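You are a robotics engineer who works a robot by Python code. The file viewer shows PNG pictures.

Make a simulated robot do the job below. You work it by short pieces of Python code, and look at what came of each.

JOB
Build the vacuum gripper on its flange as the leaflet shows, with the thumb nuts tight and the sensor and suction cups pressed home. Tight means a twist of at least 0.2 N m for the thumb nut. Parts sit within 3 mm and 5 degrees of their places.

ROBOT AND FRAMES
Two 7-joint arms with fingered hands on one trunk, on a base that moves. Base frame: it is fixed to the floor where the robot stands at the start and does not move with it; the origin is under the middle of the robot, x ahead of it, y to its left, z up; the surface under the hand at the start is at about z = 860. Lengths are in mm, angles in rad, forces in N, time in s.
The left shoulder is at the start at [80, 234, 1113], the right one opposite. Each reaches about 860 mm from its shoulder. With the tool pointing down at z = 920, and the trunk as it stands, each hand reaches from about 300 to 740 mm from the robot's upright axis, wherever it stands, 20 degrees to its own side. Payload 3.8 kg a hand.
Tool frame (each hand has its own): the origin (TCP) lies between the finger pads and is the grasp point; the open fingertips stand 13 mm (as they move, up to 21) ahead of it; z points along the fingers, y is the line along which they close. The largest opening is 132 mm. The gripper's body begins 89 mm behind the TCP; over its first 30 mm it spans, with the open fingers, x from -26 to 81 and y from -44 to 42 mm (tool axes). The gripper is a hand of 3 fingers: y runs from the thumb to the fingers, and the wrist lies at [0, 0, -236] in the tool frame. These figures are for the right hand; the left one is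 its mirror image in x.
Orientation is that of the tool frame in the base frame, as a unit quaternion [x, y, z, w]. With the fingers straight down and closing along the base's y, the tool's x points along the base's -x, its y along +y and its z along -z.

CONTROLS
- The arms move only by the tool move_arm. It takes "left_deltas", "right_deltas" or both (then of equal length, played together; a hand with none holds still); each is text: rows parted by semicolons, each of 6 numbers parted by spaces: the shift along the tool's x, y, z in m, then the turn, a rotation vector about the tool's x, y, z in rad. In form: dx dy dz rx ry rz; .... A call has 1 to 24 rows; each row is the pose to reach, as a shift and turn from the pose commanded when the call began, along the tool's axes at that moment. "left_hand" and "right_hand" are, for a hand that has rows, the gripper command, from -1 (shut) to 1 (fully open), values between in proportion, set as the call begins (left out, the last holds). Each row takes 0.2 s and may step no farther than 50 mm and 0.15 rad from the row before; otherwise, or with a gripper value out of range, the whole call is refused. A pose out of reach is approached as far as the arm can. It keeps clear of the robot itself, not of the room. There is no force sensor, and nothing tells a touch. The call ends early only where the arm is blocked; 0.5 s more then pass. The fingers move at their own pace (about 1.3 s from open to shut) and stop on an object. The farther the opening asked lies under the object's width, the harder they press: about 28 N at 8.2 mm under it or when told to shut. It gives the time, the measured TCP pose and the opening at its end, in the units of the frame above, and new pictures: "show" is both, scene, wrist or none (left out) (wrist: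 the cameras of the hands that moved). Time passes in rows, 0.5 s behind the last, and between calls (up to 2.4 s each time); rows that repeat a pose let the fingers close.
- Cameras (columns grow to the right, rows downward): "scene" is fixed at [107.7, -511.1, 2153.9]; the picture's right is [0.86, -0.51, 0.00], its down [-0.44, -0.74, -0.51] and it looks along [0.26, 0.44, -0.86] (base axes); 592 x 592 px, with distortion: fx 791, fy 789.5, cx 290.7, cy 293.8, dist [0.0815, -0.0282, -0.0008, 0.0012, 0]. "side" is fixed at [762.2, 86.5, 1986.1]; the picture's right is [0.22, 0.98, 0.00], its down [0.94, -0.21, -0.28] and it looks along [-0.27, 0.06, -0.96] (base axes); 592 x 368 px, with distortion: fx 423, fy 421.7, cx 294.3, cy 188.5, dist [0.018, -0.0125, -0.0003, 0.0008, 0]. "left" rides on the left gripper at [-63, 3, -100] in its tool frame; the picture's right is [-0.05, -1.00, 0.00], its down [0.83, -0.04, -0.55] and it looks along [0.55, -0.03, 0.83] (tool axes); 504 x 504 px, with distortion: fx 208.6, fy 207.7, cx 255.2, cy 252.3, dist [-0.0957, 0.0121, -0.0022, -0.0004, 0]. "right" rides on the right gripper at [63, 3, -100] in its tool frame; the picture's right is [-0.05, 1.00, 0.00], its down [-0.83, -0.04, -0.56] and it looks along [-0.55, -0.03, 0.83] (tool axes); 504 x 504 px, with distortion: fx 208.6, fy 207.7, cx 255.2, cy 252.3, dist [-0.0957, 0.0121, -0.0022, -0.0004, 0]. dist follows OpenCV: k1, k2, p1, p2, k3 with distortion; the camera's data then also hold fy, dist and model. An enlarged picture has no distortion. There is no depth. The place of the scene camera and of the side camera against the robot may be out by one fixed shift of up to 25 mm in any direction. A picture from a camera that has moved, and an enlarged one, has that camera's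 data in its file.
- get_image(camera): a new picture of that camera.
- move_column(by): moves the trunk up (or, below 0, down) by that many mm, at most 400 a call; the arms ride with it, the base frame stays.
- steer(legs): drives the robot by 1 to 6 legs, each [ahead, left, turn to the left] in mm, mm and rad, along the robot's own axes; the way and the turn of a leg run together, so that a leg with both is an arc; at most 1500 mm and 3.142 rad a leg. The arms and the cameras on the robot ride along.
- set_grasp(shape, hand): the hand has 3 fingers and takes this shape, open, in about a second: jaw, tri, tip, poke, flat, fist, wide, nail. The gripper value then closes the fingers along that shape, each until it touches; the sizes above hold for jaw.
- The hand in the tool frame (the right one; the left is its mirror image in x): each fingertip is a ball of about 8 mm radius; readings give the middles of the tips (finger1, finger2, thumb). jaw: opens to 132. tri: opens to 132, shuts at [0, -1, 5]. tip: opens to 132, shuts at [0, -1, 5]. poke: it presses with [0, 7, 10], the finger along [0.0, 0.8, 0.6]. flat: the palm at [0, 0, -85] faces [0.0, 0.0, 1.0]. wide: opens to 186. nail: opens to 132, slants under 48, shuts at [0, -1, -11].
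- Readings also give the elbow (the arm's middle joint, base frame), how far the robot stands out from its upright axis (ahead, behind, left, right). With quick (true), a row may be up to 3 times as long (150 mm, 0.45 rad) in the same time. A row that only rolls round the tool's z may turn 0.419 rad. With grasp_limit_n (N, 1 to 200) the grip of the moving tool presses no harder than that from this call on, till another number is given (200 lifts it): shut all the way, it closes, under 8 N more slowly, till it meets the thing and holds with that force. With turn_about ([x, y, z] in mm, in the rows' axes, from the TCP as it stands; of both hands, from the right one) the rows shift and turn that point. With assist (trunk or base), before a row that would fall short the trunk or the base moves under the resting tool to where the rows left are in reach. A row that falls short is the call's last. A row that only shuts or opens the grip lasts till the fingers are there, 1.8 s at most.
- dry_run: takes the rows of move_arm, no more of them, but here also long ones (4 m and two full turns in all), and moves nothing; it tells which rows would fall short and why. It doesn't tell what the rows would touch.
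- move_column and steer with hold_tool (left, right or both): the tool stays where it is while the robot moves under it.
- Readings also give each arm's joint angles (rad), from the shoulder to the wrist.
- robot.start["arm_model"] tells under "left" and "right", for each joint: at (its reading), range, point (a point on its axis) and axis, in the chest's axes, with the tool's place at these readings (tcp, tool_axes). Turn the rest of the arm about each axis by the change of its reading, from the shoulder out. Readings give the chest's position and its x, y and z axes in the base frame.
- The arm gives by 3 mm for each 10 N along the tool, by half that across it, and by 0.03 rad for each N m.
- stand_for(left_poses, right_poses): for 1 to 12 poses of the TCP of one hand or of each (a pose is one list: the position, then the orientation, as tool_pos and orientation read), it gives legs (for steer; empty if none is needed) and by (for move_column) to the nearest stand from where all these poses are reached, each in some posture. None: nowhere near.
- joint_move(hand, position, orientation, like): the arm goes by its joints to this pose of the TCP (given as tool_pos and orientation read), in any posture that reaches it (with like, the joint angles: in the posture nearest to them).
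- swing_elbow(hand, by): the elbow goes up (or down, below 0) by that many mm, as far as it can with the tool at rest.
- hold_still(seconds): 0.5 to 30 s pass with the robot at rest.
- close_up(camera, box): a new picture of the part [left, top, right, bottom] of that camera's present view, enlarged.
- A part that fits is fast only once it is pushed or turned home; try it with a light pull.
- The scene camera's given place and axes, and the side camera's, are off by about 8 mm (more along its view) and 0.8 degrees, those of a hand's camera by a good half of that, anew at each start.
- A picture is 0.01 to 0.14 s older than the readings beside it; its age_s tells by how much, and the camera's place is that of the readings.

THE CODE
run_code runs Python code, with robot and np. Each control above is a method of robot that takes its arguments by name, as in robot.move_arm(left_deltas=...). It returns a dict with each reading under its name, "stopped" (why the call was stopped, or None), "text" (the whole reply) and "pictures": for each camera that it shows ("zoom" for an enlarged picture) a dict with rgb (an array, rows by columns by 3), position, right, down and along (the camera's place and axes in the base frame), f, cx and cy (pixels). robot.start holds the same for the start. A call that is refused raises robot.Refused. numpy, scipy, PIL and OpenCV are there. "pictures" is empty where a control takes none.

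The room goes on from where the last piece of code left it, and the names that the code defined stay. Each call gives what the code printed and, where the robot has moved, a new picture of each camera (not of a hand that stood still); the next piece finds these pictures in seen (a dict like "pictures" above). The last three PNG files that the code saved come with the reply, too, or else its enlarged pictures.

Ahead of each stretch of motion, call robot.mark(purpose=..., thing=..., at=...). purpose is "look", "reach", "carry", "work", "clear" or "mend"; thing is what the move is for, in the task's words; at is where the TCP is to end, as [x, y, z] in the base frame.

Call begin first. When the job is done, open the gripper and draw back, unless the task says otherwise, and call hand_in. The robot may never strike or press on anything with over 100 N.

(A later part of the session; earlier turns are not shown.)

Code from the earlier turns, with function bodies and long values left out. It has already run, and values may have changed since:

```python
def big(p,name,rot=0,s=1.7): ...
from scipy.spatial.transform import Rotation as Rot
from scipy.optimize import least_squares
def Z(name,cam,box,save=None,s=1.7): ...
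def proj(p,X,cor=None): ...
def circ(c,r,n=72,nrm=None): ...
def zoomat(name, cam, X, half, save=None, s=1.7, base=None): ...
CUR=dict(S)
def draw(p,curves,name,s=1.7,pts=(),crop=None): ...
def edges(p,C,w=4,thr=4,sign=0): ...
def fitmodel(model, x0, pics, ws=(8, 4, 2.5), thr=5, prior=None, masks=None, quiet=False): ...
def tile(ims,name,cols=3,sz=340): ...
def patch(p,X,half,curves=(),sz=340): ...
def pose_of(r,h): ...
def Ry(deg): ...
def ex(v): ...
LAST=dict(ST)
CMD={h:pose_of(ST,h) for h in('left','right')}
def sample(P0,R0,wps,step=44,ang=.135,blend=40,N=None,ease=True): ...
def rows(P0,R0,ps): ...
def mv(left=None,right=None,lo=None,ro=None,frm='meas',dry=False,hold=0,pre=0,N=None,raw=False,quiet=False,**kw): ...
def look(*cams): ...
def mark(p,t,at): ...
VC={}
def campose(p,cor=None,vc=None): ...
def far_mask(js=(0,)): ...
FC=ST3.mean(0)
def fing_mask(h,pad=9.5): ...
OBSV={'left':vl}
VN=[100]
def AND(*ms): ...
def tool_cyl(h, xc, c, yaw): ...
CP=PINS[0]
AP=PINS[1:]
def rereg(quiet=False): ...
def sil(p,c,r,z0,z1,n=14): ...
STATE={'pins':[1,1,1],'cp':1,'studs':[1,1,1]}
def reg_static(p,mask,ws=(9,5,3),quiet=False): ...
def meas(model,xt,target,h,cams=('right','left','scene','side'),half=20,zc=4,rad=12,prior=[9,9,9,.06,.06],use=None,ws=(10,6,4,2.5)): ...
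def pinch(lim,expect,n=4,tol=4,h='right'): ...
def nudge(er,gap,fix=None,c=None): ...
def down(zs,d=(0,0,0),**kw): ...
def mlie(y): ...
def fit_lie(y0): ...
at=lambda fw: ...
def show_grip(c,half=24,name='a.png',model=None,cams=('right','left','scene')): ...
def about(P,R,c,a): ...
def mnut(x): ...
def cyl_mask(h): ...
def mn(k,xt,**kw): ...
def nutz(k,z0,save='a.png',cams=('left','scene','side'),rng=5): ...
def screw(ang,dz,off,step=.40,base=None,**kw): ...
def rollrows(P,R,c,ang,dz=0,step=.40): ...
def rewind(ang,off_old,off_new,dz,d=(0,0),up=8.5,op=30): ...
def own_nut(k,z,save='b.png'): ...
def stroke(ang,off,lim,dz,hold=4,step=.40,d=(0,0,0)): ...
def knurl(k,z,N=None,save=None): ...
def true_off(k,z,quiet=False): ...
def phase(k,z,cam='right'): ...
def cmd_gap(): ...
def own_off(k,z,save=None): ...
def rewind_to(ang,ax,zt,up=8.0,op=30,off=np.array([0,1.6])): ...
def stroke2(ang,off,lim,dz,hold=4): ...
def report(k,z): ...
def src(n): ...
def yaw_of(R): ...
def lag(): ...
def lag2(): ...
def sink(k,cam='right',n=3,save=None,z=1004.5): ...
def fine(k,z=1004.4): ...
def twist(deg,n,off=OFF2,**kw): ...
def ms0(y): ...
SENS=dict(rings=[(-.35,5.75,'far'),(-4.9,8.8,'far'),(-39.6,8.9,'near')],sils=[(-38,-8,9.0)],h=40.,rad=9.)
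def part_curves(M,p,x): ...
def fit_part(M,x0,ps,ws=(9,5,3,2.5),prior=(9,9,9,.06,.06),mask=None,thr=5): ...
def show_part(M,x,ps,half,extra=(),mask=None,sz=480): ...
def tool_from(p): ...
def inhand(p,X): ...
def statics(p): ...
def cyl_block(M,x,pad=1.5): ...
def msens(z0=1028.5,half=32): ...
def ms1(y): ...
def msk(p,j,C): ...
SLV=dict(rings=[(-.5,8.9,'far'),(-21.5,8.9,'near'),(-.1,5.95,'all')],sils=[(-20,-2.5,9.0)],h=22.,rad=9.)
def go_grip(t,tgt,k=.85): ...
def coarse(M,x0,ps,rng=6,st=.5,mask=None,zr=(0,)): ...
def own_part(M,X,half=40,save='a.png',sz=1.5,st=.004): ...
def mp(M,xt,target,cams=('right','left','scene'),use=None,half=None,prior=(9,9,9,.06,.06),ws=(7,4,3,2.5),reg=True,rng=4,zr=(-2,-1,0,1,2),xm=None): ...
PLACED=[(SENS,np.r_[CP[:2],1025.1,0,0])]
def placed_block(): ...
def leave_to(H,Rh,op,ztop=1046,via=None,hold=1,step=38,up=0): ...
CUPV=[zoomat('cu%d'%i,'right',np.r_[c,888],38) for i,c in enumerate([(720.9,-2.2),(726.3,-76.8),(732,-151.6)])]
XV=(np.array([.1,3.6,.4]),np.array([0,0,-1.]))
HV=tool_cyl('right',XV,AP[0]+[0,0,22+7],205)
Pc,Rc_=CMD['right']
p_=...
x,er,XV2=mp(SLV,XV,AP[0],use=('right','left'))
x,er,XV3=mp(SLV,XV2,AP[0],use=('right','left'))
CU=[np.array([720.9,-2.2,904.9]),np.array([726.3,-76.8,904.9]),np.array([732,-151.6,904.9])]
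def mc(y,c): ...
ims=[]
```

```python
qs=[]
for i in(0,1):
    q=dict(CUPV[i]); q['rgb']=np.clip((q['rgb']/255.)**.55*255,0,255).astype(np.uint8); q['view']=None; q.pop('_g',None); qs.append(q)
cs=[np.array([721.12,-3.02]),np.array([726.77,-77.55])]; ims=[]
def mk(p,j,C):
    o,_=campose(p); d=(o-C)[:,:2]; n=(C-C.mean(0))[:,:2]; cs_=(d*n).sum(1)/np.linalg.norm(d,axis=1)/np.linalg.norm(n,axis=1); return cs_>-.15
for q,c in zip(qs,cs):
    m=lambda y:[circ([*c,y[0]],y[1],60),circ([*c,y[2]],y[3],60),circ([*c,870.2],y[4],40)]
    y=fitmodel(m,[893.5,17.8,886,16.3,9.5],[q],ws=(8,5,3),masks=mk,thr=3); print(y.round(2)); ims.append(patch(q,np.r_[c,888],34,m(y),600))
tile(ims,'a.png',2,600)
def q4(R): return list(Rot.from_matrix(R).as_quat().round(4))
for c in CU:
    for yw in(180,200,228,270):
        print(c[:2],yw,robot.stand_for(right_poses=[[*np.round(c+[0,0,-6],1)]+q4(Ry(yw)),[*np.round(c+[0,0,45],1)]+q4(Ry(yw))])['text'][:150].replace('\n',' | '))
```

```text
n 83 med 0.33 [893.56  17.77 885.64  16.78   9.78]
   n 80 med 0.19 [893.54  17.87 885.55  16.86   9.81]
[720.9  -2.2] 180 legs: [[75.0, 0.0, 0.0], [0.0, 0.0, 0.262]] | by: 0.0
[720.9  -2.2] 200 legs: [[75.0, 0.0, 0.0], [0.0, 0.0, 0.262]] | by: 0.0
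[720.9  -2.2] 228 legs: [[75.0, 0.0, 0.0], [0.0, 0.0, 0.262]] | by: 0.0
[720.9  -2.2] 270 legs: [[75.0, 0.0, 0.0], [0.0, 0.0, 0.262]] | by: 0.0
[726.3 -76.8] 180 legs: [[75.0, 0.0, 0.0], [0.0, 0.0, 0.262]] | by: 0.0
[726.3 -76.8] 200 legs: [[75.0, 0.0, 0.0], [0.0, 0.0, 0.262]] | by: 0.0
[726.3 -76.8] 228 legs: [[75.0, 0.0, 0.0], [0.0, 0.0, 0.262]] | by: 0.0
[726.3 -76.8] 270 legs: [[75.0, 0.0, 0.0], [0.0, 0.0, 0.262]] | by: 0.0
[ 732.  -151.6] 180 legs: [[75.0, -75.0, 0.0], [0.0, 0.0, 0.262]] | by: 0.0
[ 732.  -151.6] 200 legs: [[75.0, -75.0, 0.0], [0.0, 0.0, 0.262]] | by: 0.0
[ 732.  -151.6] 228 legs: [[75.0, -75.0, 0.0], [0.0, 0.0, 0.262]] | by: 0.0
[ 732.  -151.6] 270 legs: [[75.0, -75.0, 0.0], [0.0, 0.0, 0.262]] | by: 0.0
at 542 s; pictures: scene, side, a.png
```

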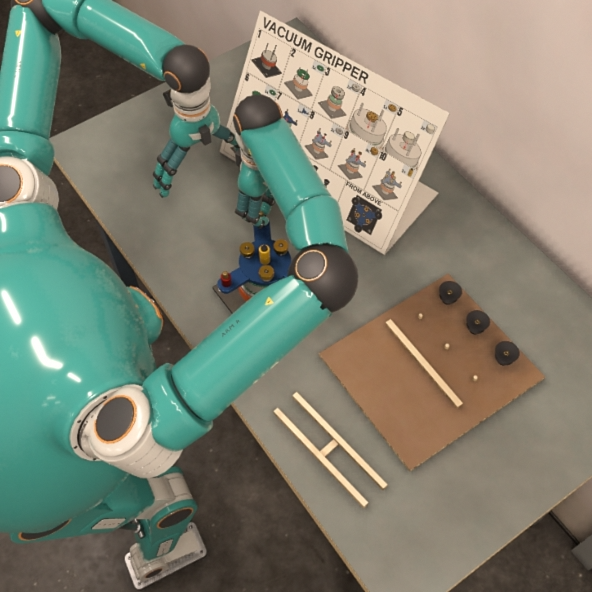

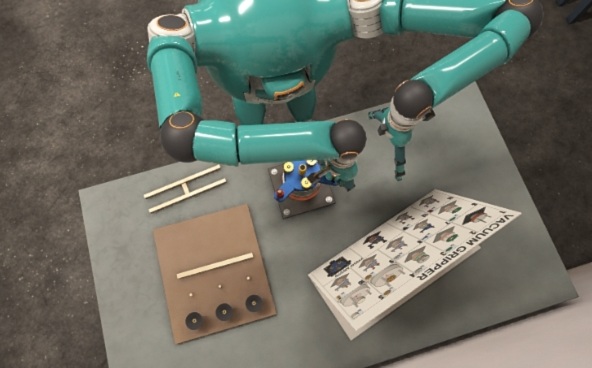

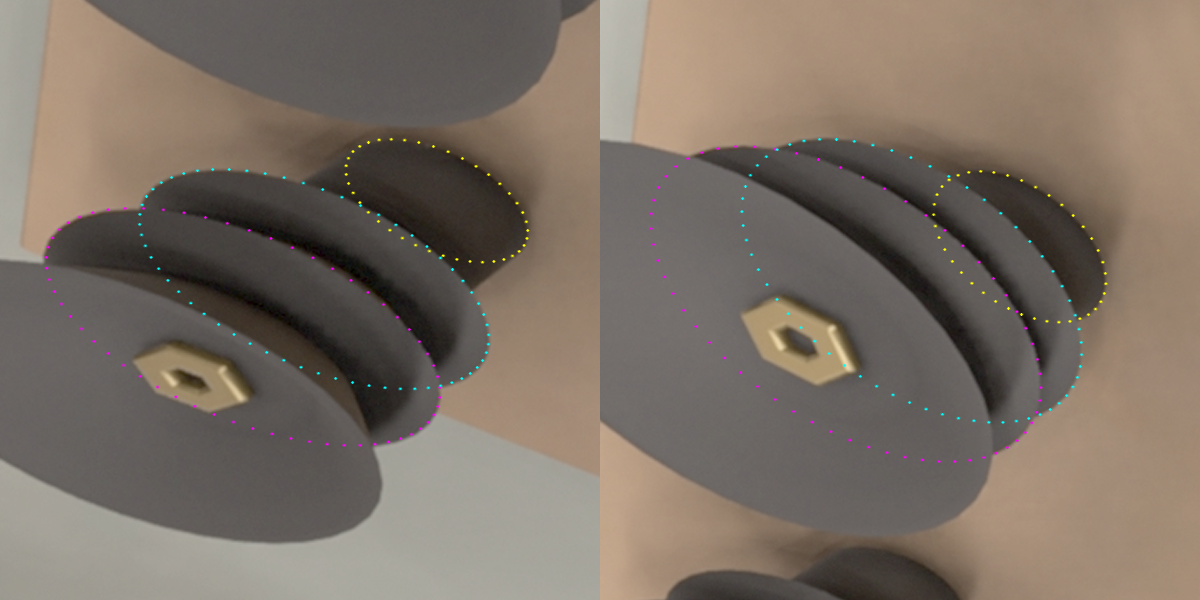

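```python
Pc,Rc_=CMD['right']
for c in CU:
    for yw in(200,):
        R_=Ry(yw); ps_=[(Pc+[0,0,50],Rc_),(np.array([600,50,1030.]),R_),(c+[-30,10,70],R_),(c+[0,0,35],R_),(c+[0,0,14],R_),(c+[0,0,-6],R_)]
        print(c[:2],yw,robot.dry_run(right_deltas=rows(Pc,Rc_,ps_))['text'][:900]); print()
```

```text
[720.9  -2.2] 200 every row is in reach
right fingertips at the last pose, as now bent (base frame): [[715.0, -17.0, 895.0], [707.0, 6.0, 895.0], [729.0, 1.0, 897.0]]

[726.3 -76.8] 200 every row is in reach
right fingertips at the last pose, as now bent (base frame): [[721.0, -91.0, 895.0], [712.0, -69.0, 895.0], [734.0, -74.0, 897.0]]

[ 732.  -151.6] 200 right hand would fall short: row 4 (row 4: the arm is stretched; short by 5.0 mm and 0.0 rad; another posture of the arm reaches the last pose; with assist the robot looks for a place from which the rows are in reach)
right fingertips at the last pose, as now bent (base frame): [[726.0, -166.0, 895.0], [718.0, -144.0, 895.0], [740.0, -148.0, 897.0]]
at 542 s; pictures: scene, side
```

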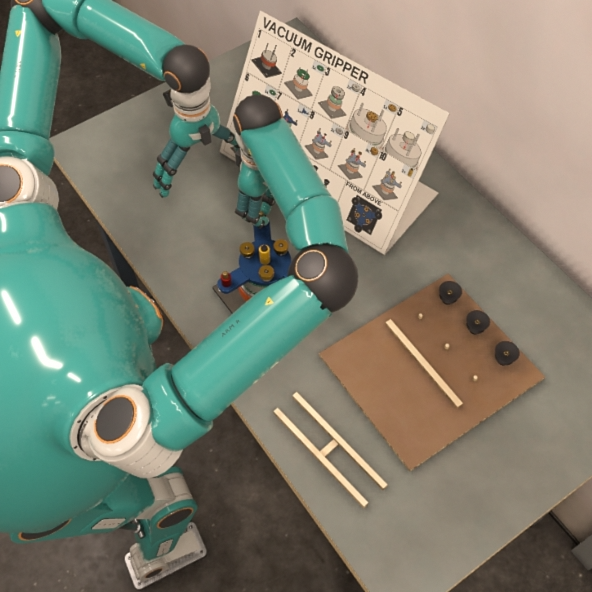

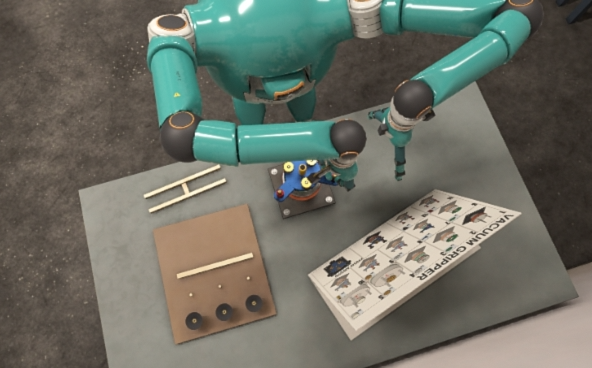

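```python
CUP=dict(rings=[(-.15,20.95,'all'),(-11.4,17.8,'near'),(-19.3,16.8,'near'),(-34.7,9.8,'near')],sils=[(-34,-26,9.8)],h=34.9,rad=21.,gamma=.55)
def gam(M,p):
    if M.get('gamma') and not p.get('_gam'): p['rgb']=np.clip((p['rgb']/255.)**M['gamma']*255,0,255).astype(np.uint8); p['_gam']=1; p.pop('_g',None)
    return p
def own_cup(X,half=46,save='a.png',sz=.8,st=.004):
    OBSV['right']=None; look('right'); ps=[gam(CUP,zoomat('op','right',np.array(X)-[0,0,12],half))]
    M=dict(CUP,sils=[]); fm=fing_mask('right',10); x0=coarse(M,np.r_[X,0,0],ps,mask=fm)
    x=fit_part(M,x0,ps,ws=(6,4,3,2.5),prior=(20,20,sz,st,st),mask=fm,thr=3); t=inhand(CUR['right'],x[:3]); print('   in hand',t.round(2))
    if save: tile(show_part(M,x+[0,0,0,0,0],ps,half*.9,mask=fm,sz=600),save,1,600)
    return x,t
RK=Ry(186); OK_=np.array([0,1.8,0]); HK=CU[0]+[0,0,19]-RK@OK_
mark('reach','suction cup',HK)
leave_to(HK,RK,52,ztop=1052,via=[(np.array([550,70,1045.]),Ry(195))],up=3.5)
STATE['pins']=[0,0,0]; PLACED.append((SLV,np.r_[AP[0][:2],1007.0,0,0]))
x,t=own_cup(CU[0])
```

```text
16
[[475.0, 252.0, 1012.0, 205.0], [475.0, 252.0, 1018.0, 205.0], [475.0, 252.0, 1032.0, 205.0], [483.0, 232.0, 1051.0, 204.0], [497.0, 198.0, 1050.0, 202.0], [511.0, 164.0, 1049.0, 200.0], [525.0, 129.0, 1047.0, 198.0], [540.0, 95.0, 1046.0, 196.0], [560.0, 66.0, 1041.0, 194.0], [592.0, 54.0, 1027.0, 193.0], [625.0, 42.0, 1013.0, 191.0], [657.0, 29.0, 1000.0, 189.0], [689.0, 17.0, 986.0, 188.0], [718.0, 5.0, 968.0, 186.0], [723.0, -2.0, 932.0, 186.0], [723.0, -2.0, 924.0, 186.0]]
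right [722.3  -0.6 924. ] yaw 186.16 tilt [-0.08 -0.09] open 51.6 jaw q [ 2.02  0.6  -1.53  0.57 -1.32  1.56  0.28]
t 545.7 stopped None
   n [66] med 0.17 [721.15  -1.55 904.85] tilt [-0.  0.]
   in hand [ 1.4   2.3  18.77]
at 546 s; pictures: scene, right, side, a.png
```

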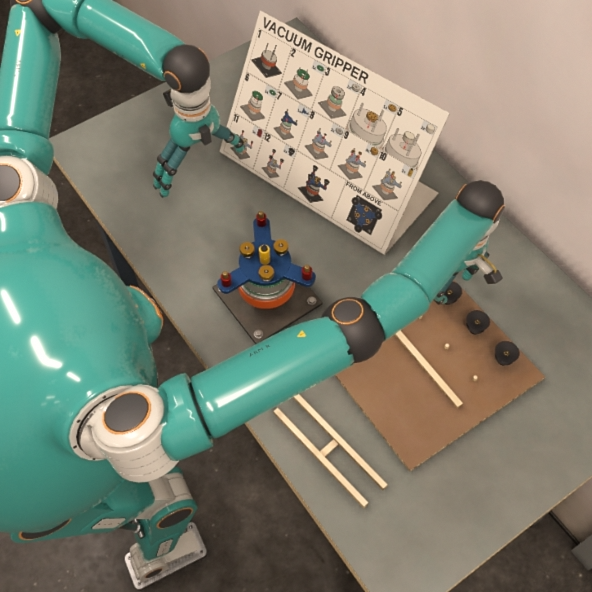

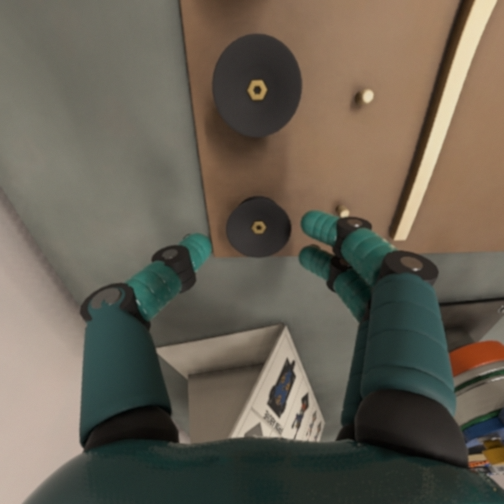

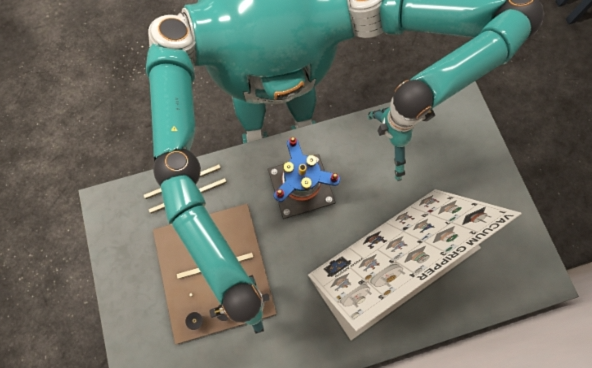

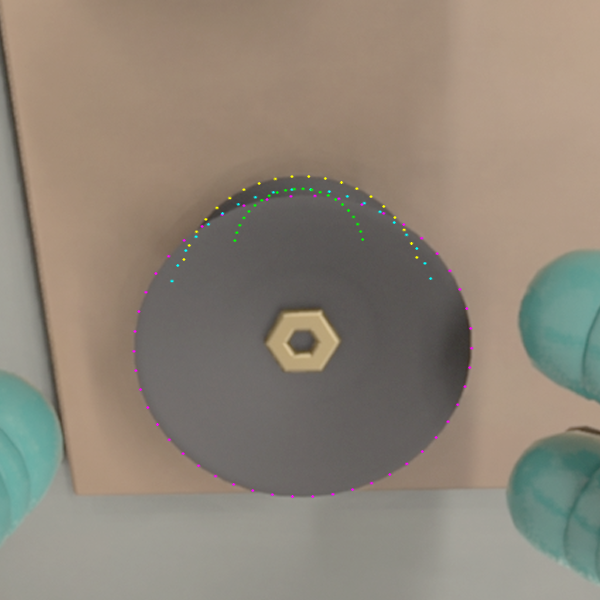

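```python
mark('reach','suction cup',HK-[0,0,23])
go_grip(t,[.1,2.0,-4.6])
x,t=own_cup(CU[0])
if abs(t[0]-.1)<2 and abs(t[1]-2)<2:
    pinch(6,33,5,tol=6); x,t=own_cup(x[:3],st=.05,sz=2)
```

```text
right [724.1  -2.5 899.8] yaw 186.16 tilt [-0.08 -0.09] open 51.6 jaw q [ 1.98  0.6  -1.54  0.58 -1.33  1.52  0.29]
t 546.7 stopped None
   n [72] med 0.13 [720.45  -2.45 904.89] tilt [-0. -0.]
   in hand [-0.12  2.75 -4.17]
right [724.2  -2.8 899.9] yaw 186.16 tilt [-0.08 -0.09] open 32.3 jaw q [ 1.98  0.6  -1.54  0.58 -1.33  1.52  0.29]
t 548.4 stopped None
  tips [[11.8, 23.3, 4.4], [-12.0, 23.7, 5.3], [0.9, -25.1, 4.9]]
   n [57] med 0.11 [721.76  -2.67 905.73] tilt [0.7 0.9]
   in hand [ 0.05  1.52 -4.9 ]
at 548 s; pictures: scene, right, side, a.png
```

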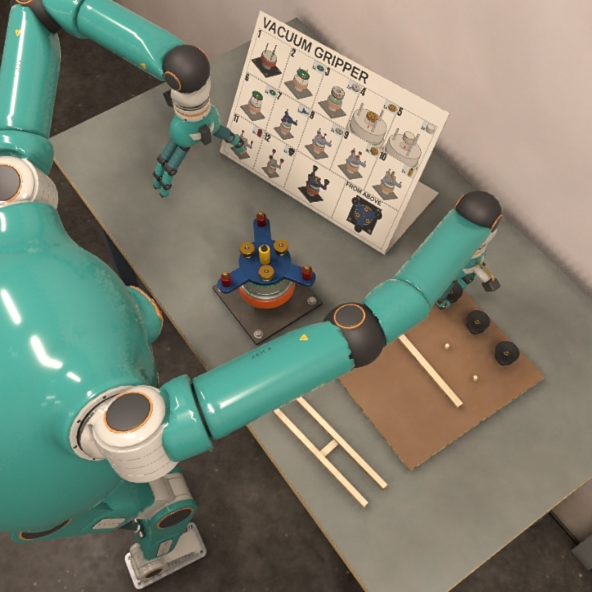

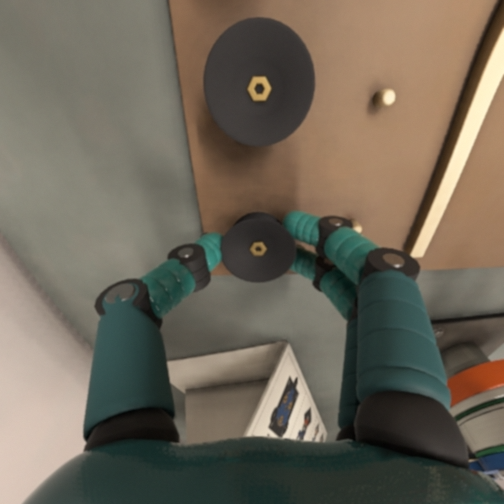

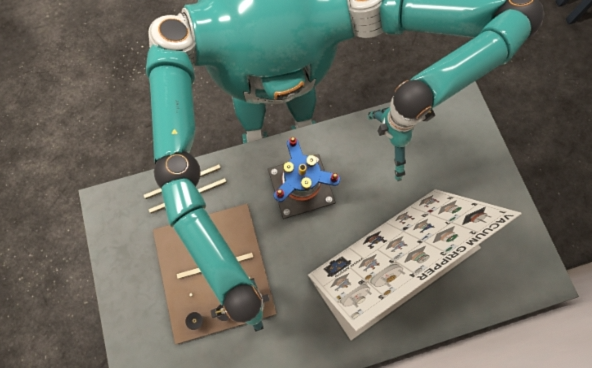

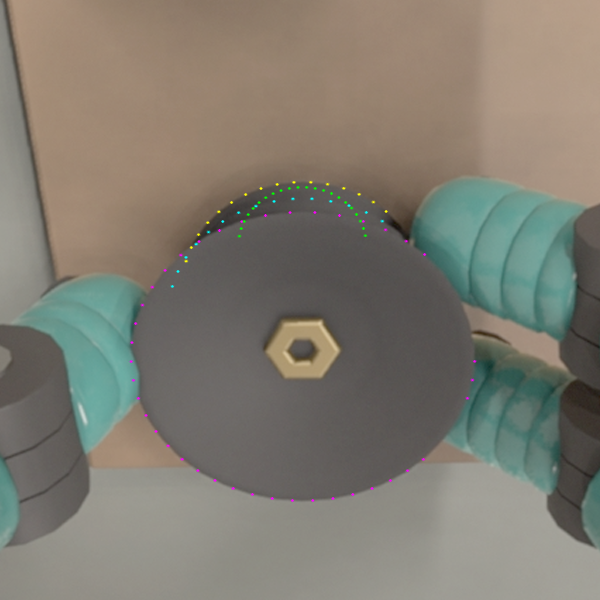

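```python
pa=Z('w_e','right',[195,180,325,310])
XK=(np.array([0,1.6,-4.7]),np.array([0,0,-1.]))
HV=tool_cyl('right',XK,AP[2]+[0,0,34.9+6.5],190)
Pc,Rc_=CMD['right']; mark('carry','suction cup',HV[0])
p_=[(Pc+[0,0,z],Rc_) for z in(2,8)]+sample(Pc+[0,0,8],Rc_,[(Pc+[-12,5,45],Rc_),(np.array([560,72,1055.]),HV[1]),(HV[0]+[16,-8,8],HV[1]),HV],step=22,ang=.08,blend=25)
print(len(p_)); print(np.array([p[0] for p in p_]).round(0).tolist())
mv(right=p_,frm='cmd',raw=True); print(LAST['right_fingertips'])
pb=Z('w_e','right',[195,180,325,310]); tile([pa['rgb'],pb['rgb']],'b.png',2,504)
_statics1=statics if '_statics1' not in globals() else _statics1
CAPPED=[0,0,0]
def statics(p):
    out=_statics1(p); o,_=campose(p)
    for k,a in enumerate(AP):
        if not CAPPED[k]:
            C=sil(p,a,4.5,1008.5,1015,8); m=np.ones(16,bool); m[[0,7,8,15]]=False; out.append((C,m))
            C=circ(a,3.35,24); out.append((C,((o-C)*(C-C.mean(0))).sum(1)<0))
    C=circ(np.r_[CP[:2],1024.75],5.75,30); out.append((C,((o-C)*(C-C.mean(0))).sum(1)<0))
    return out
def placed_block():
    bs=[cyl_block(M,x-[0,0,6,0,0],-1.0) if M is SENS else cyl_block(M,x,1.0) for M,x in PLACED if M is not SLV]
    return lambda p,C:np.all([b(p,C) for b in bs],0)
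def palm_mask():
    g=CUR['left']['rgb'].astype(int)
    def m(p,C):
        if p['cam']!='left': return np.ones(len(C),bool)
        b=dict(CUR['left']); b['view']=p.get('view'); U=proj(b,C); edge=424.5+((U[:,0]-262)/100)**2*6.0
        return U[:,1]<edge-3.0
    return m
look('left'); big(Z('pl','left',[160,330,340,450]),'c.png',0,1.6)
```

```text
18
[[723.0, -3.0, 903.0], [723.0, -3.0, 909.0], [719.0, -1.0, 921.0], [710.0, 2.0, 940.0], [696.0, 9.0, 956.0], [680.0, 16.0, 968.0], [663.0, 24.0, 980.0], [647.0, 32.0, 992.0], [630.0, 39.0, 1004.0], [614.0, 47.0, 1016.0], [598.0, 55.0, 1028.0], [581.0, 62.0, 1040.0], [564.0, 70.0, 1050.0], [546.0, 80.0, 1057.0], [527.0, 91.0, 1059.0], [508.0, 102.0, 1061.0], [493.0, 110.0, 1058.0], [486.0, 113.0, 1055.0]]
right [ 485.6  113.9 1054.5] yaw 190.14 tilt [-0.01  0.16] open 31.9 jaw q [ 2.34  0.95 -1.45  1.76 -1.1   1.58  1.13]
t 552.5 stopped None
[[11.8, 23.3, 4.4], [-12.0, 23.7, 5.3], [0.9, -25.1, 4.9]]
at 552 s; pictures: scene, right, side, b.png, c.png
```

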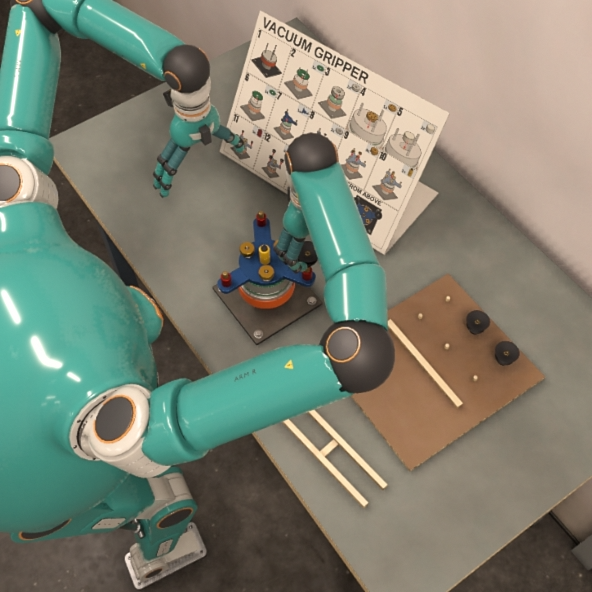

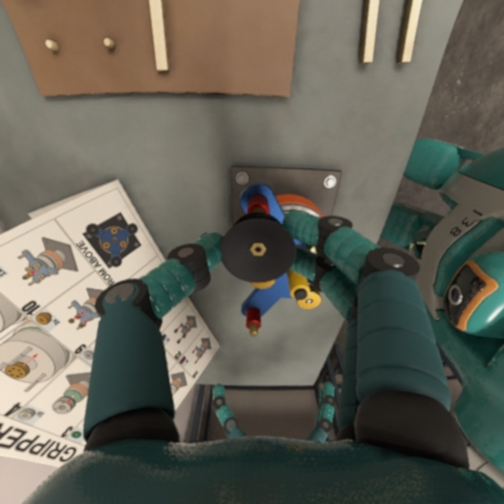

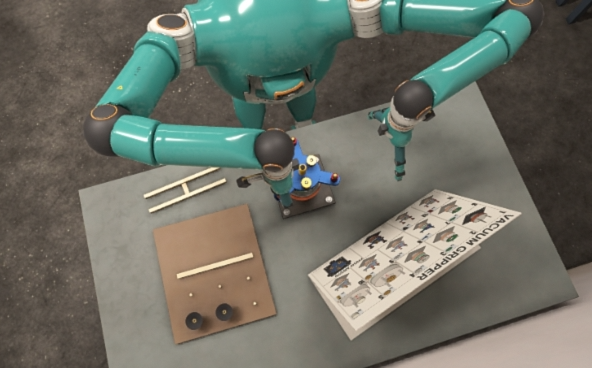

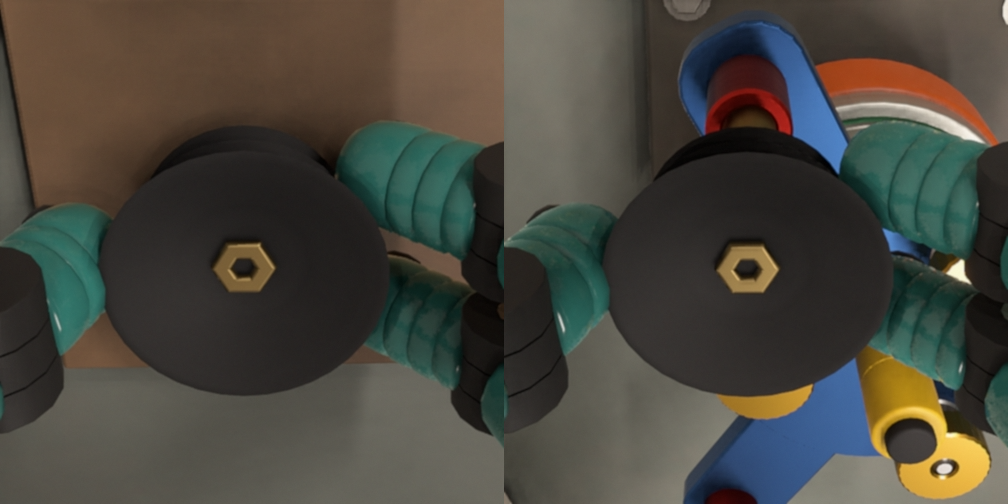

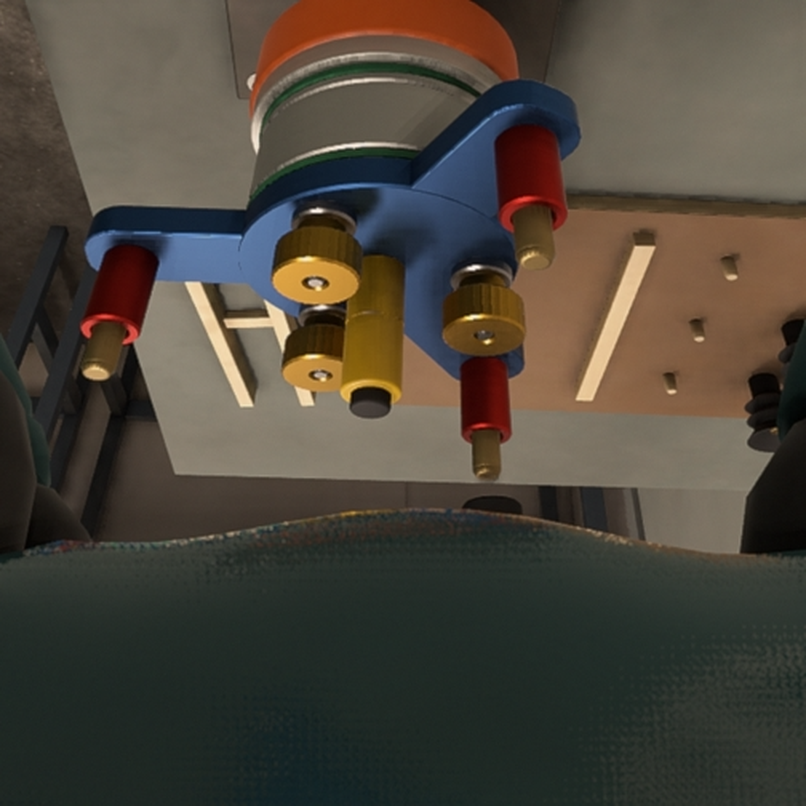

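```python
def palm_mask():
    pl=Z('pl','left',[160,330,340,450])
    def m(p,C):
        if p['cam']!='left': return np.ones(len(C),bool)
        b=dict(pl); b['view']=p.get('view'); U=proj(b,C)*1.6; return U[:,1]<np.minimum(508+((U[:,0]-400)/250)**2*32,548)-4
    return m
def reg_left():
    look('left'); pr=zoomat('regL','left',np.r_[FC[:2],1005],100); rereg(True); v0=VC[OBSV['left']].copy()
    v=reg_static2(pr,AND(AND(fing_mask('right',11),placed_block()),palm_mask()),v0); OBSV['left']=v; return pr
def reg_static2(p,mask,v0,ws=(6,4,2.5)):
    VN[0]+=1; v='e%d'%VN[0]; p['view']=v; VC[v]=np.array(v0,float); sg=np.array([.8]*3+[.003]*3)
    for w in ws:
        E=[]
        for C,m in statics(p):
            q,N,ok=edges(p,C,w,6); E.append((C,q,N,ok&m&mask(p,C)))
        def f(d):
            VC[v]=d; r=np.concatenate([((proj(p,C)-q)*N).sum(1)[ok] for C,q,N,ok in E]); return np.r_[np.sign(r)*np.sqrt(np.log1p((r/.6)**2))*.6,(d-v0)/sg]
        s=least_squares(f,VC[v],x_scale=sg); VC[v]=s.x
    print('  left view2: n',len(s.fun)-6,(s.x-v0)[:3].round(2),np.degrees((s.x-v0)[3:]).round(2)); return v
CUPL=dict(CUP,rings=CUP['rings'][1:]); CUPO=dict(CUP,sils=[],rings=CUP['rings'][:3])
def mcup(xt,k,use=('right','left','scene'),prior=(9,9,9,.03,.03),rng=3,zr=(-2,-1,0,1,2)):
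    target=AP[k]; pl=reg_left(); look('right','scene','side'); P,R=pose_of(LAST,'right'); c=P+R@xt[0]; n=R@xt[1]; x0=np.r_[c,-n[1],n[0]]
    pr=zoomat('regR','right',np.r_[(np.array(target[:2])+FC[:2])/2,1000],95); OBSV['right']=reg_static(pr,AND(AND(fing_mask('right',11),cyl_block(CUP,x0,2)),placed_block()))
    ps=[gam(CUP,zoomat('m'+kk,kk,c-[0,0,20],42)) for kk in('right','left','scene')]
    for q in ps: q['view']=OBSV.get(q['cam'])
    f0=AND(fing_mask('right',11),palm_mask())
    def fm(p,C):
        z=C[:,2].mean()-c[2]; ok=f0(p,C)
        if p['cam']!='left' and z<-25: ok=ok&False
        if p['cam']=='scene' and z<-5: ok=ok&False
        return ok
    us=[q for q in ps if q['cam'] in use]
    x1=coarse(CUP,x0,us,rng=rng,st=.6,mask=fm,zr=zr); x=fit_part(CUP,x1,us,ws=(6,4,3,2.5),prior=prior,mask=fm,thr=3)
    n=ex([x[3],x[4],0])[:,2]; b=x[:3]-CUP['h']*n; print('bottom - target',(b-target).round(2),'lip',x[2].round(2))
    tile(show_part(CUP,x,ps,34,extra=[circ(target,3.35,16)],mask=fm)+[draw(pr,[C[m] for C,m in statics(pr) if m.any()],None,1),draw(pl,[C[m] for C,m in statics(pl) if m.any()],None,1)],'a.png',3,480)
    return x,b-target,(R.T@(x[:3]-P),R.T@n)
x,er,XK2=mcup(XK,2)
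```

```text
left view2: n 192 [ 0.28  0.13 -0.17] [-0.11  0.1   0.09]
  own view: n 74 [-0.14  0.29  0.64] [-0.06  0.09  0.05]
   n [61, 25, 16] med 0.29 [ 485.88  113.85 1060.35] tilt [1.1 0.7]
bottom - target [0.94 1.56 7.46] lip 1060.35
at 552 s; pictures: a.png
```

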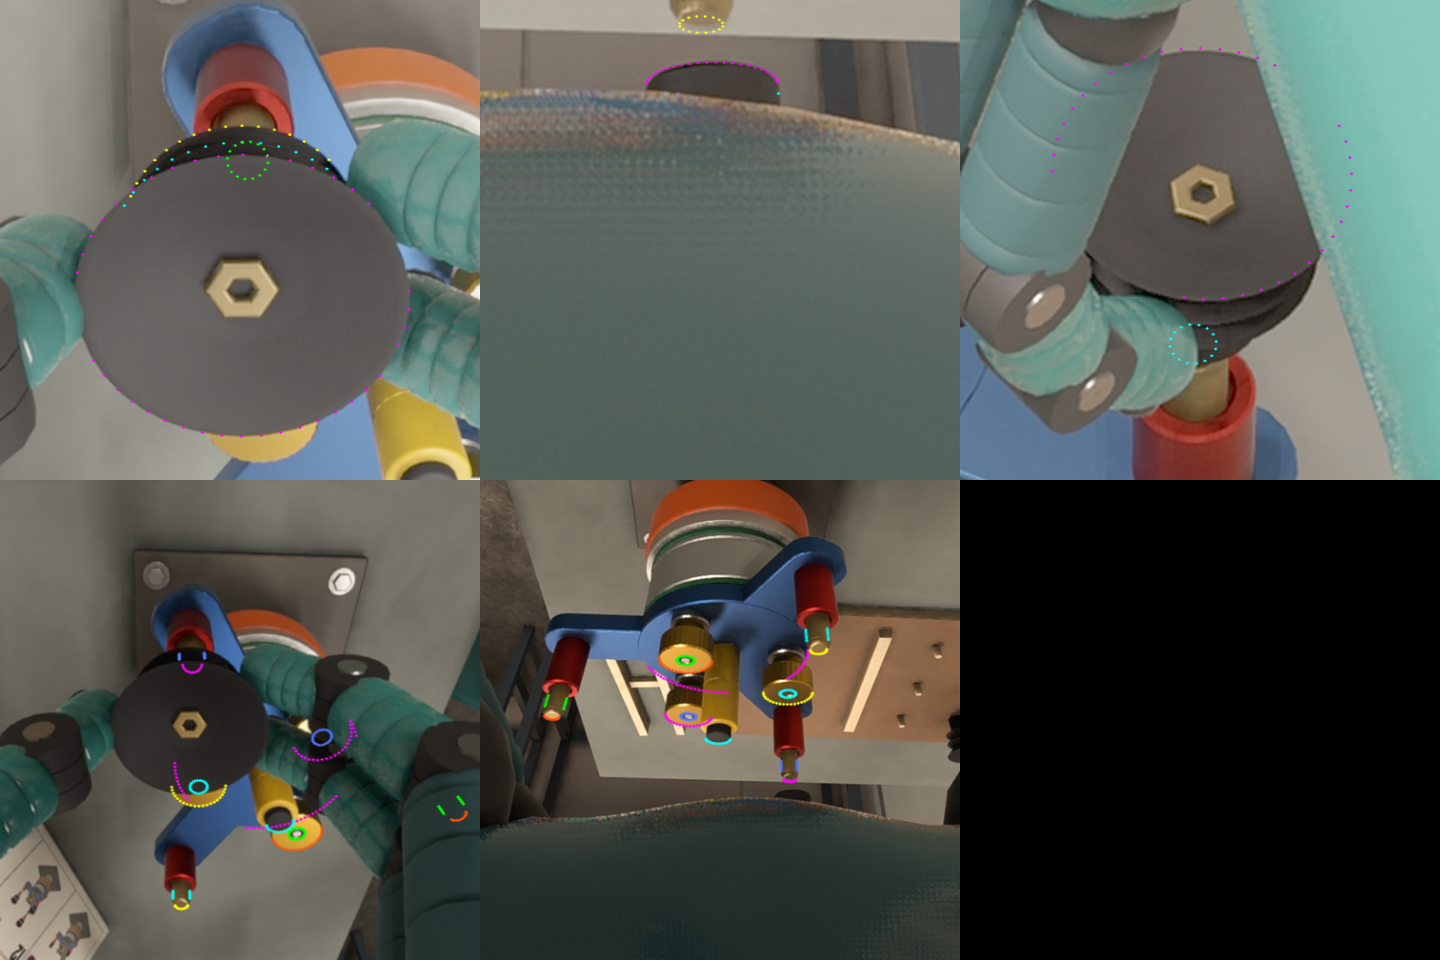

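```python
def nudge_c(er,gap,fix=None,c=None):
    P0,R0=CMD['right']; R1=R0; P1=P0-np.array(er)+[0,0,gap]
    if fix is not None:
        D=ex([-fix[0],-fix[1],0]); R1=D@R0; P1=P1+(D@(P0-c)-(P0-c))
    return mv(right=[(P1,R1)],frm='cmd',raw=True)
print(cmd_gap().round(1))
nudge_c(er*[.9,.9,1],2.4,fix=x[3:5]*.6,c=AP[2]+er)
x,er,XK2=mcup(XK2,2)
```

```text
[ 0.9 -0.7  0.7]
right [ 484.6  113.  1051. ] yaw 189.98 tilt [ 0.51 -0.28] open 31.9 jaw q [ 2.34  0.95 -1.46  1.78 -1.12  1.58  1.14]
t 553.3 stopped None
  left view2: n 181 [ 0.31 -0.25 -0.34] [-0.07  0.1   0.08]
  own view: n 79 [ 0.27 -0.09  0.45] [-0.15  0.03  0.12]
   n [58, 41, 16] med 0.42 [ 484.93  112.53 1055.35] tilt [0.6 0.5]
bottom - target [ 0.1  -0.08  2.46] lip 1055.35
at 553 s; pictures: scene, right, side, a.png
```

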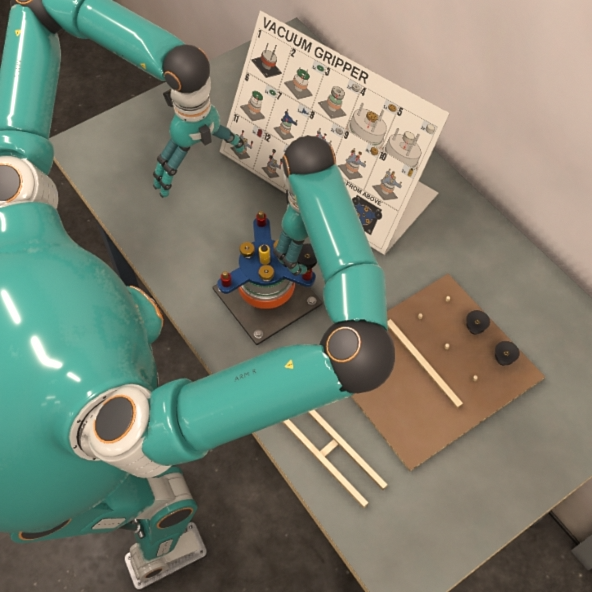

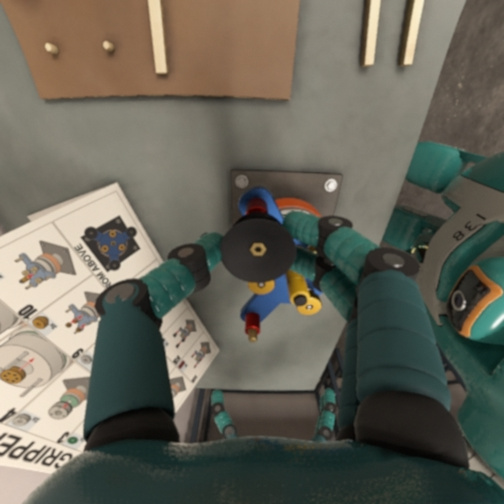

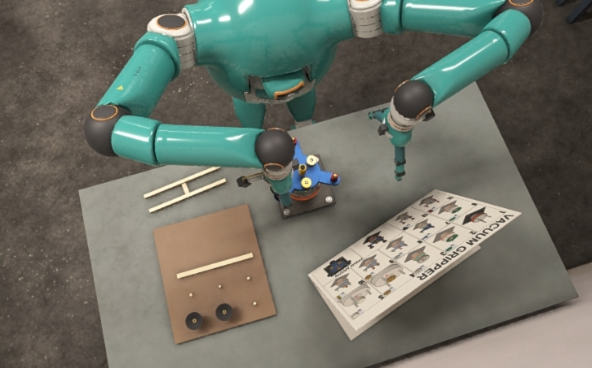

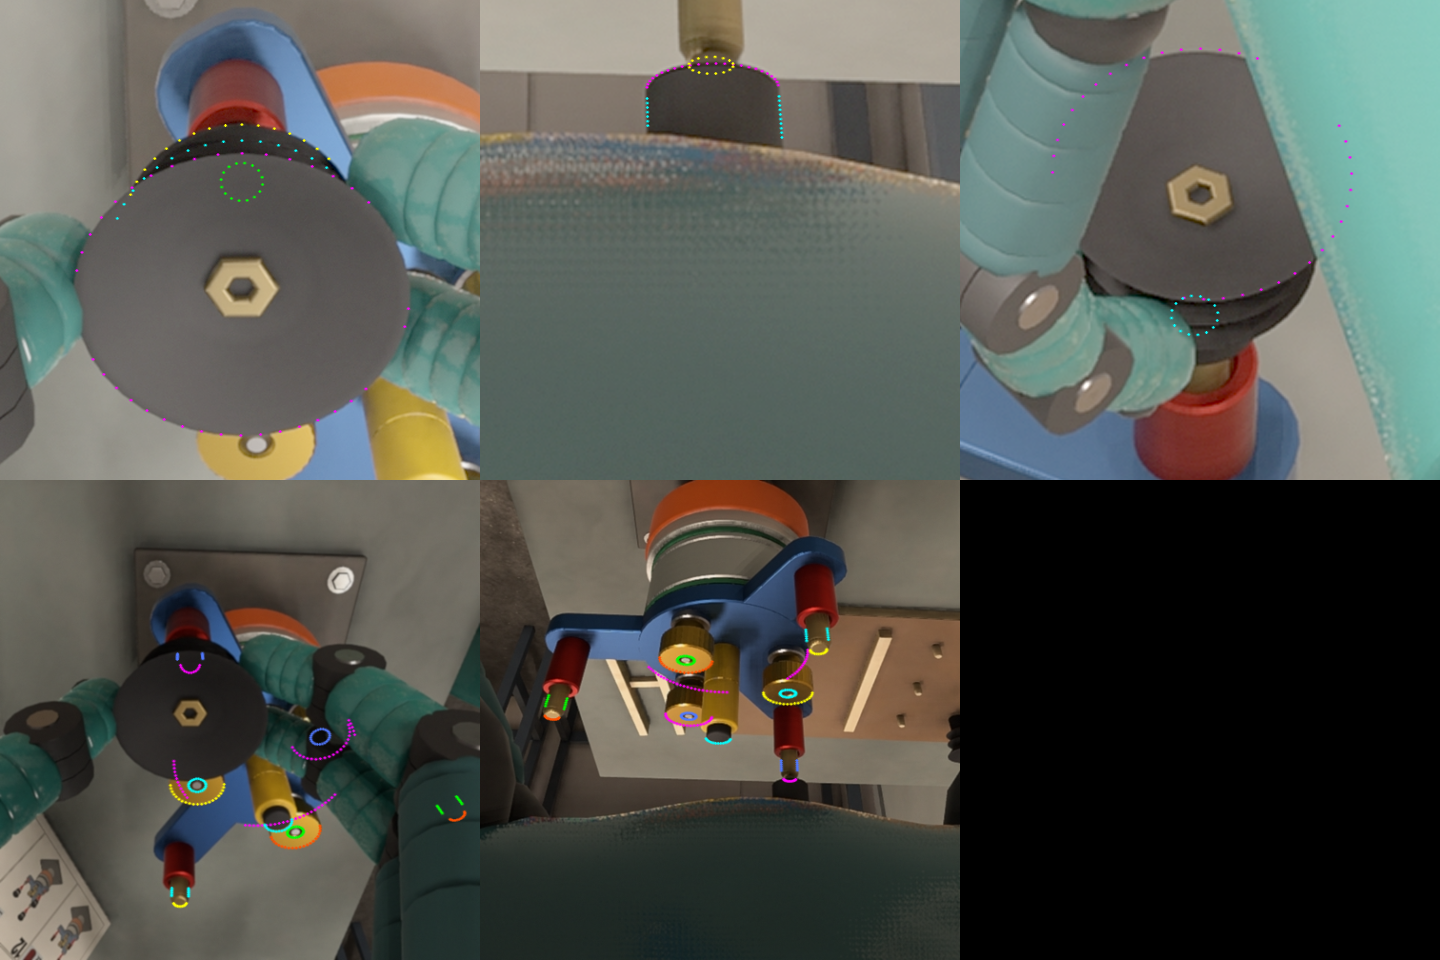

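```python
mark('carry','suction cup',CMD['right'][0]-[0,0,13.5]); g0=cmd_gap()
down([2,4,6.5,9,11.5,13.5]); print((cmd_gap()-g0).round(1),g0.round(1))
x,er,XK3=mcup(XK2,2,zr=np.arange(-3,5.1,1)); print(XK3[0].round(1),XK2[0].round(1))
```

```text
right [ 484.5  111.7 1036.6] yaw 189.98 tilt [ 0.35 -0.29] open 29.7 jaw q [ 2.31  0.95 -1.46  1.8  -1.14  1.55  1.16]
t 555.0 stopped None
  tips [[12.3, 21.7, 5.1], [-11.6, 22.8, 5.1], [-0.4, -23.6, 3.9]]
[0.5 1.4 0.9] [ 0.8 -0.8 -0.7]
  left view2: n 168 [ 0.35 -0.38 -0.47] [-0.05  0.08  0.07]
  own view: n 121 [ 0.01  0.   -0.06] [0.02 0.02 0.06]
   n [57, 77, 17] med 0.32 [ 484.53  112.69 1041.42] tilt [0.7 0. ]
bottom - target [ -0.02   0.13 -11.47] lip 1041.42
[-0.9 -0.2 -4.8] [ 0.5 -0.3 -4.3]
at 555 s; pictures: scene, right, side, a.png
```

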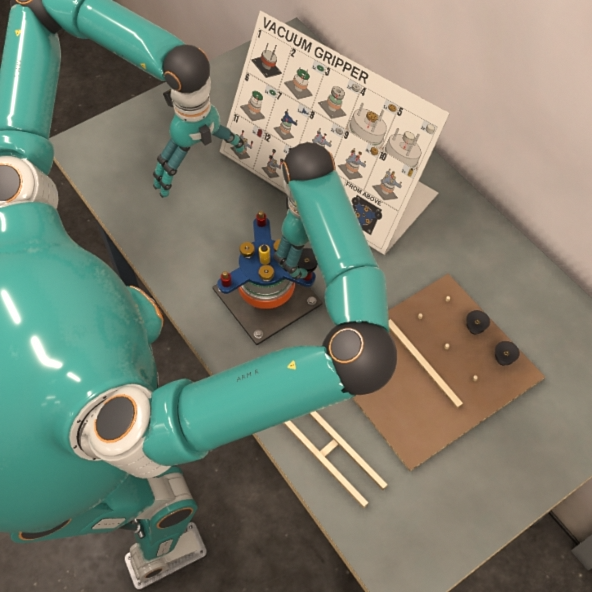

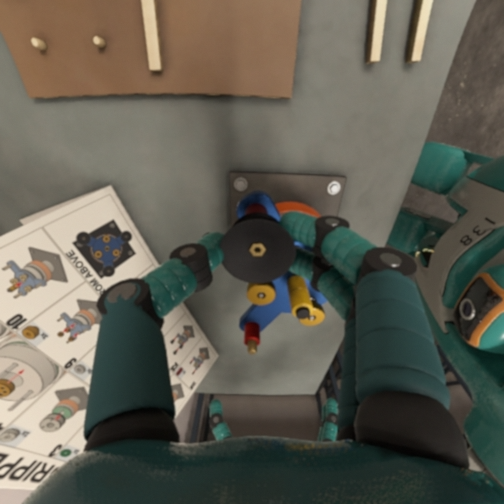

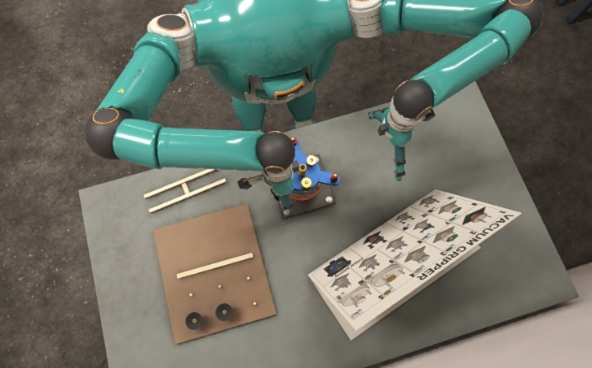

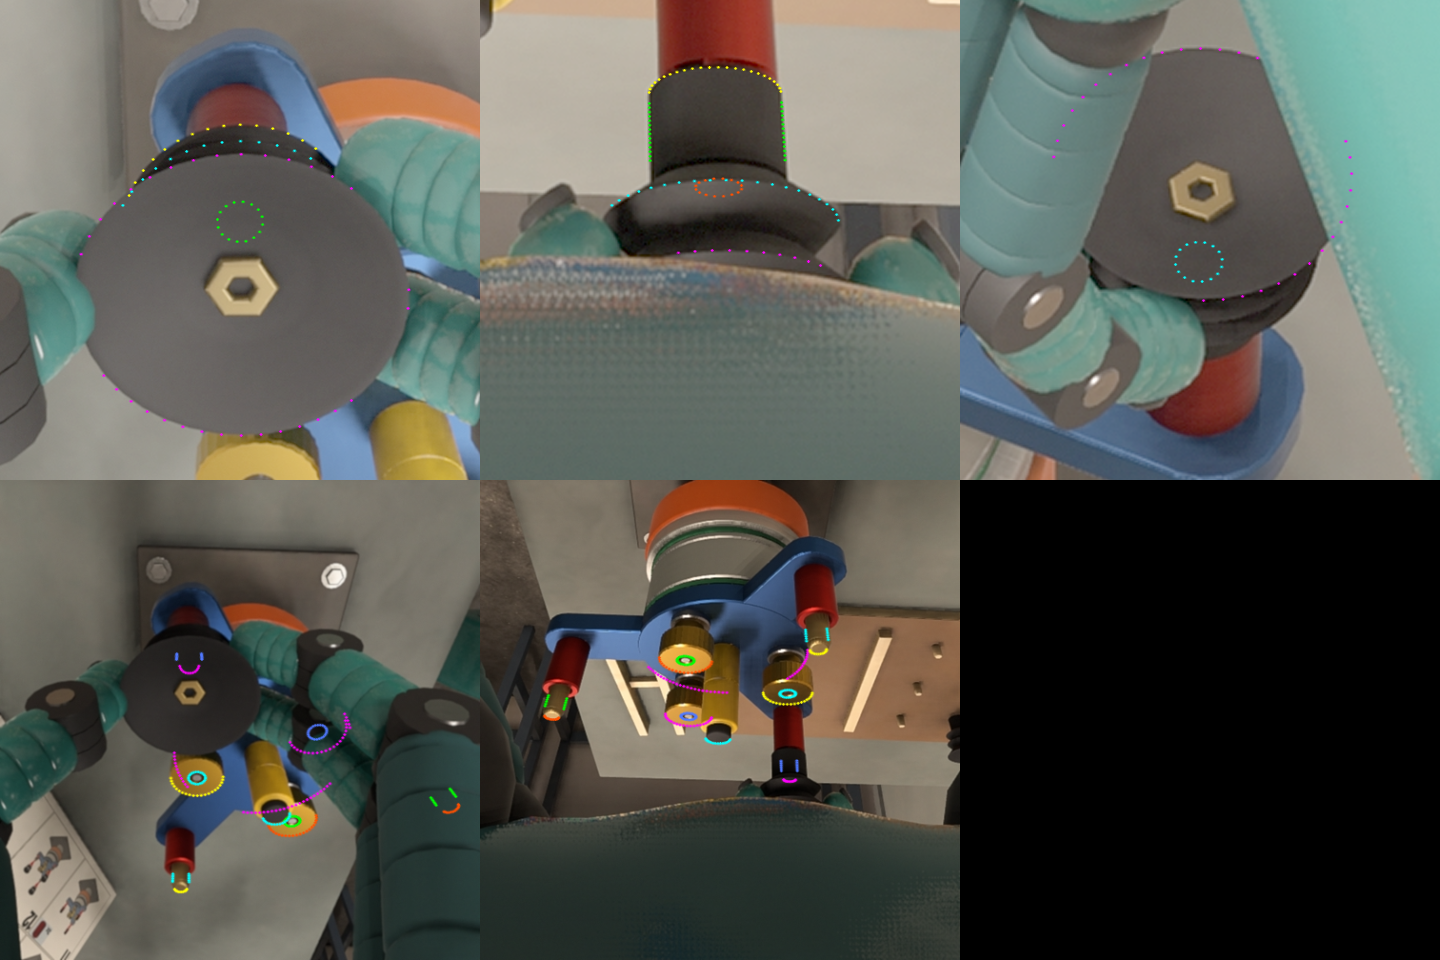

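```python
mark('work','suction cup',CMD['right'][0]-[0,0,1]); CAPPED[2]=1
down([0,0,3,6,8.5],d=(-.4,-.2,0),grasp_limit_n=18); print(cmd_gap().round(1))
x,er,XK3=mcup(XK3,2,zr=np.arange(-3,7.1,1)); print(XK3[0].round(1))
```

```text
right [ 485.5  112.2 1032. ] yaw 189.98 tilt [ 0.6  -0.35] open 25.7 jaw q [ 2.31  0.95 -1.47  1.8  -1.15  1.54  1.16]
t 556.2 stopped None
  tips [[11.6, 16.5, 4.4], [-12.0, 19.1, 3.5], [0.1, -20.2, 2.9]]
[-0.8 -0.7 -4. ]
  left view2: n 167 [ 0.12 -0.03 -0.36] [-0.11  0.1   0.15]
  own view: n 107 [0.57 0.55 0.47] [ 0.03 -0.06  0.02]
   n [46, 68, 14] med 0.3 [ 484.22  112.59 1041.87] tilt [ 0.1 -0.9]
bottom - target [  0.27  -0.33 -11.01] lip 1041.87
[-0.5  1.1 -9.9]
at 556 s; pictures: scene, right, side, a.png
```

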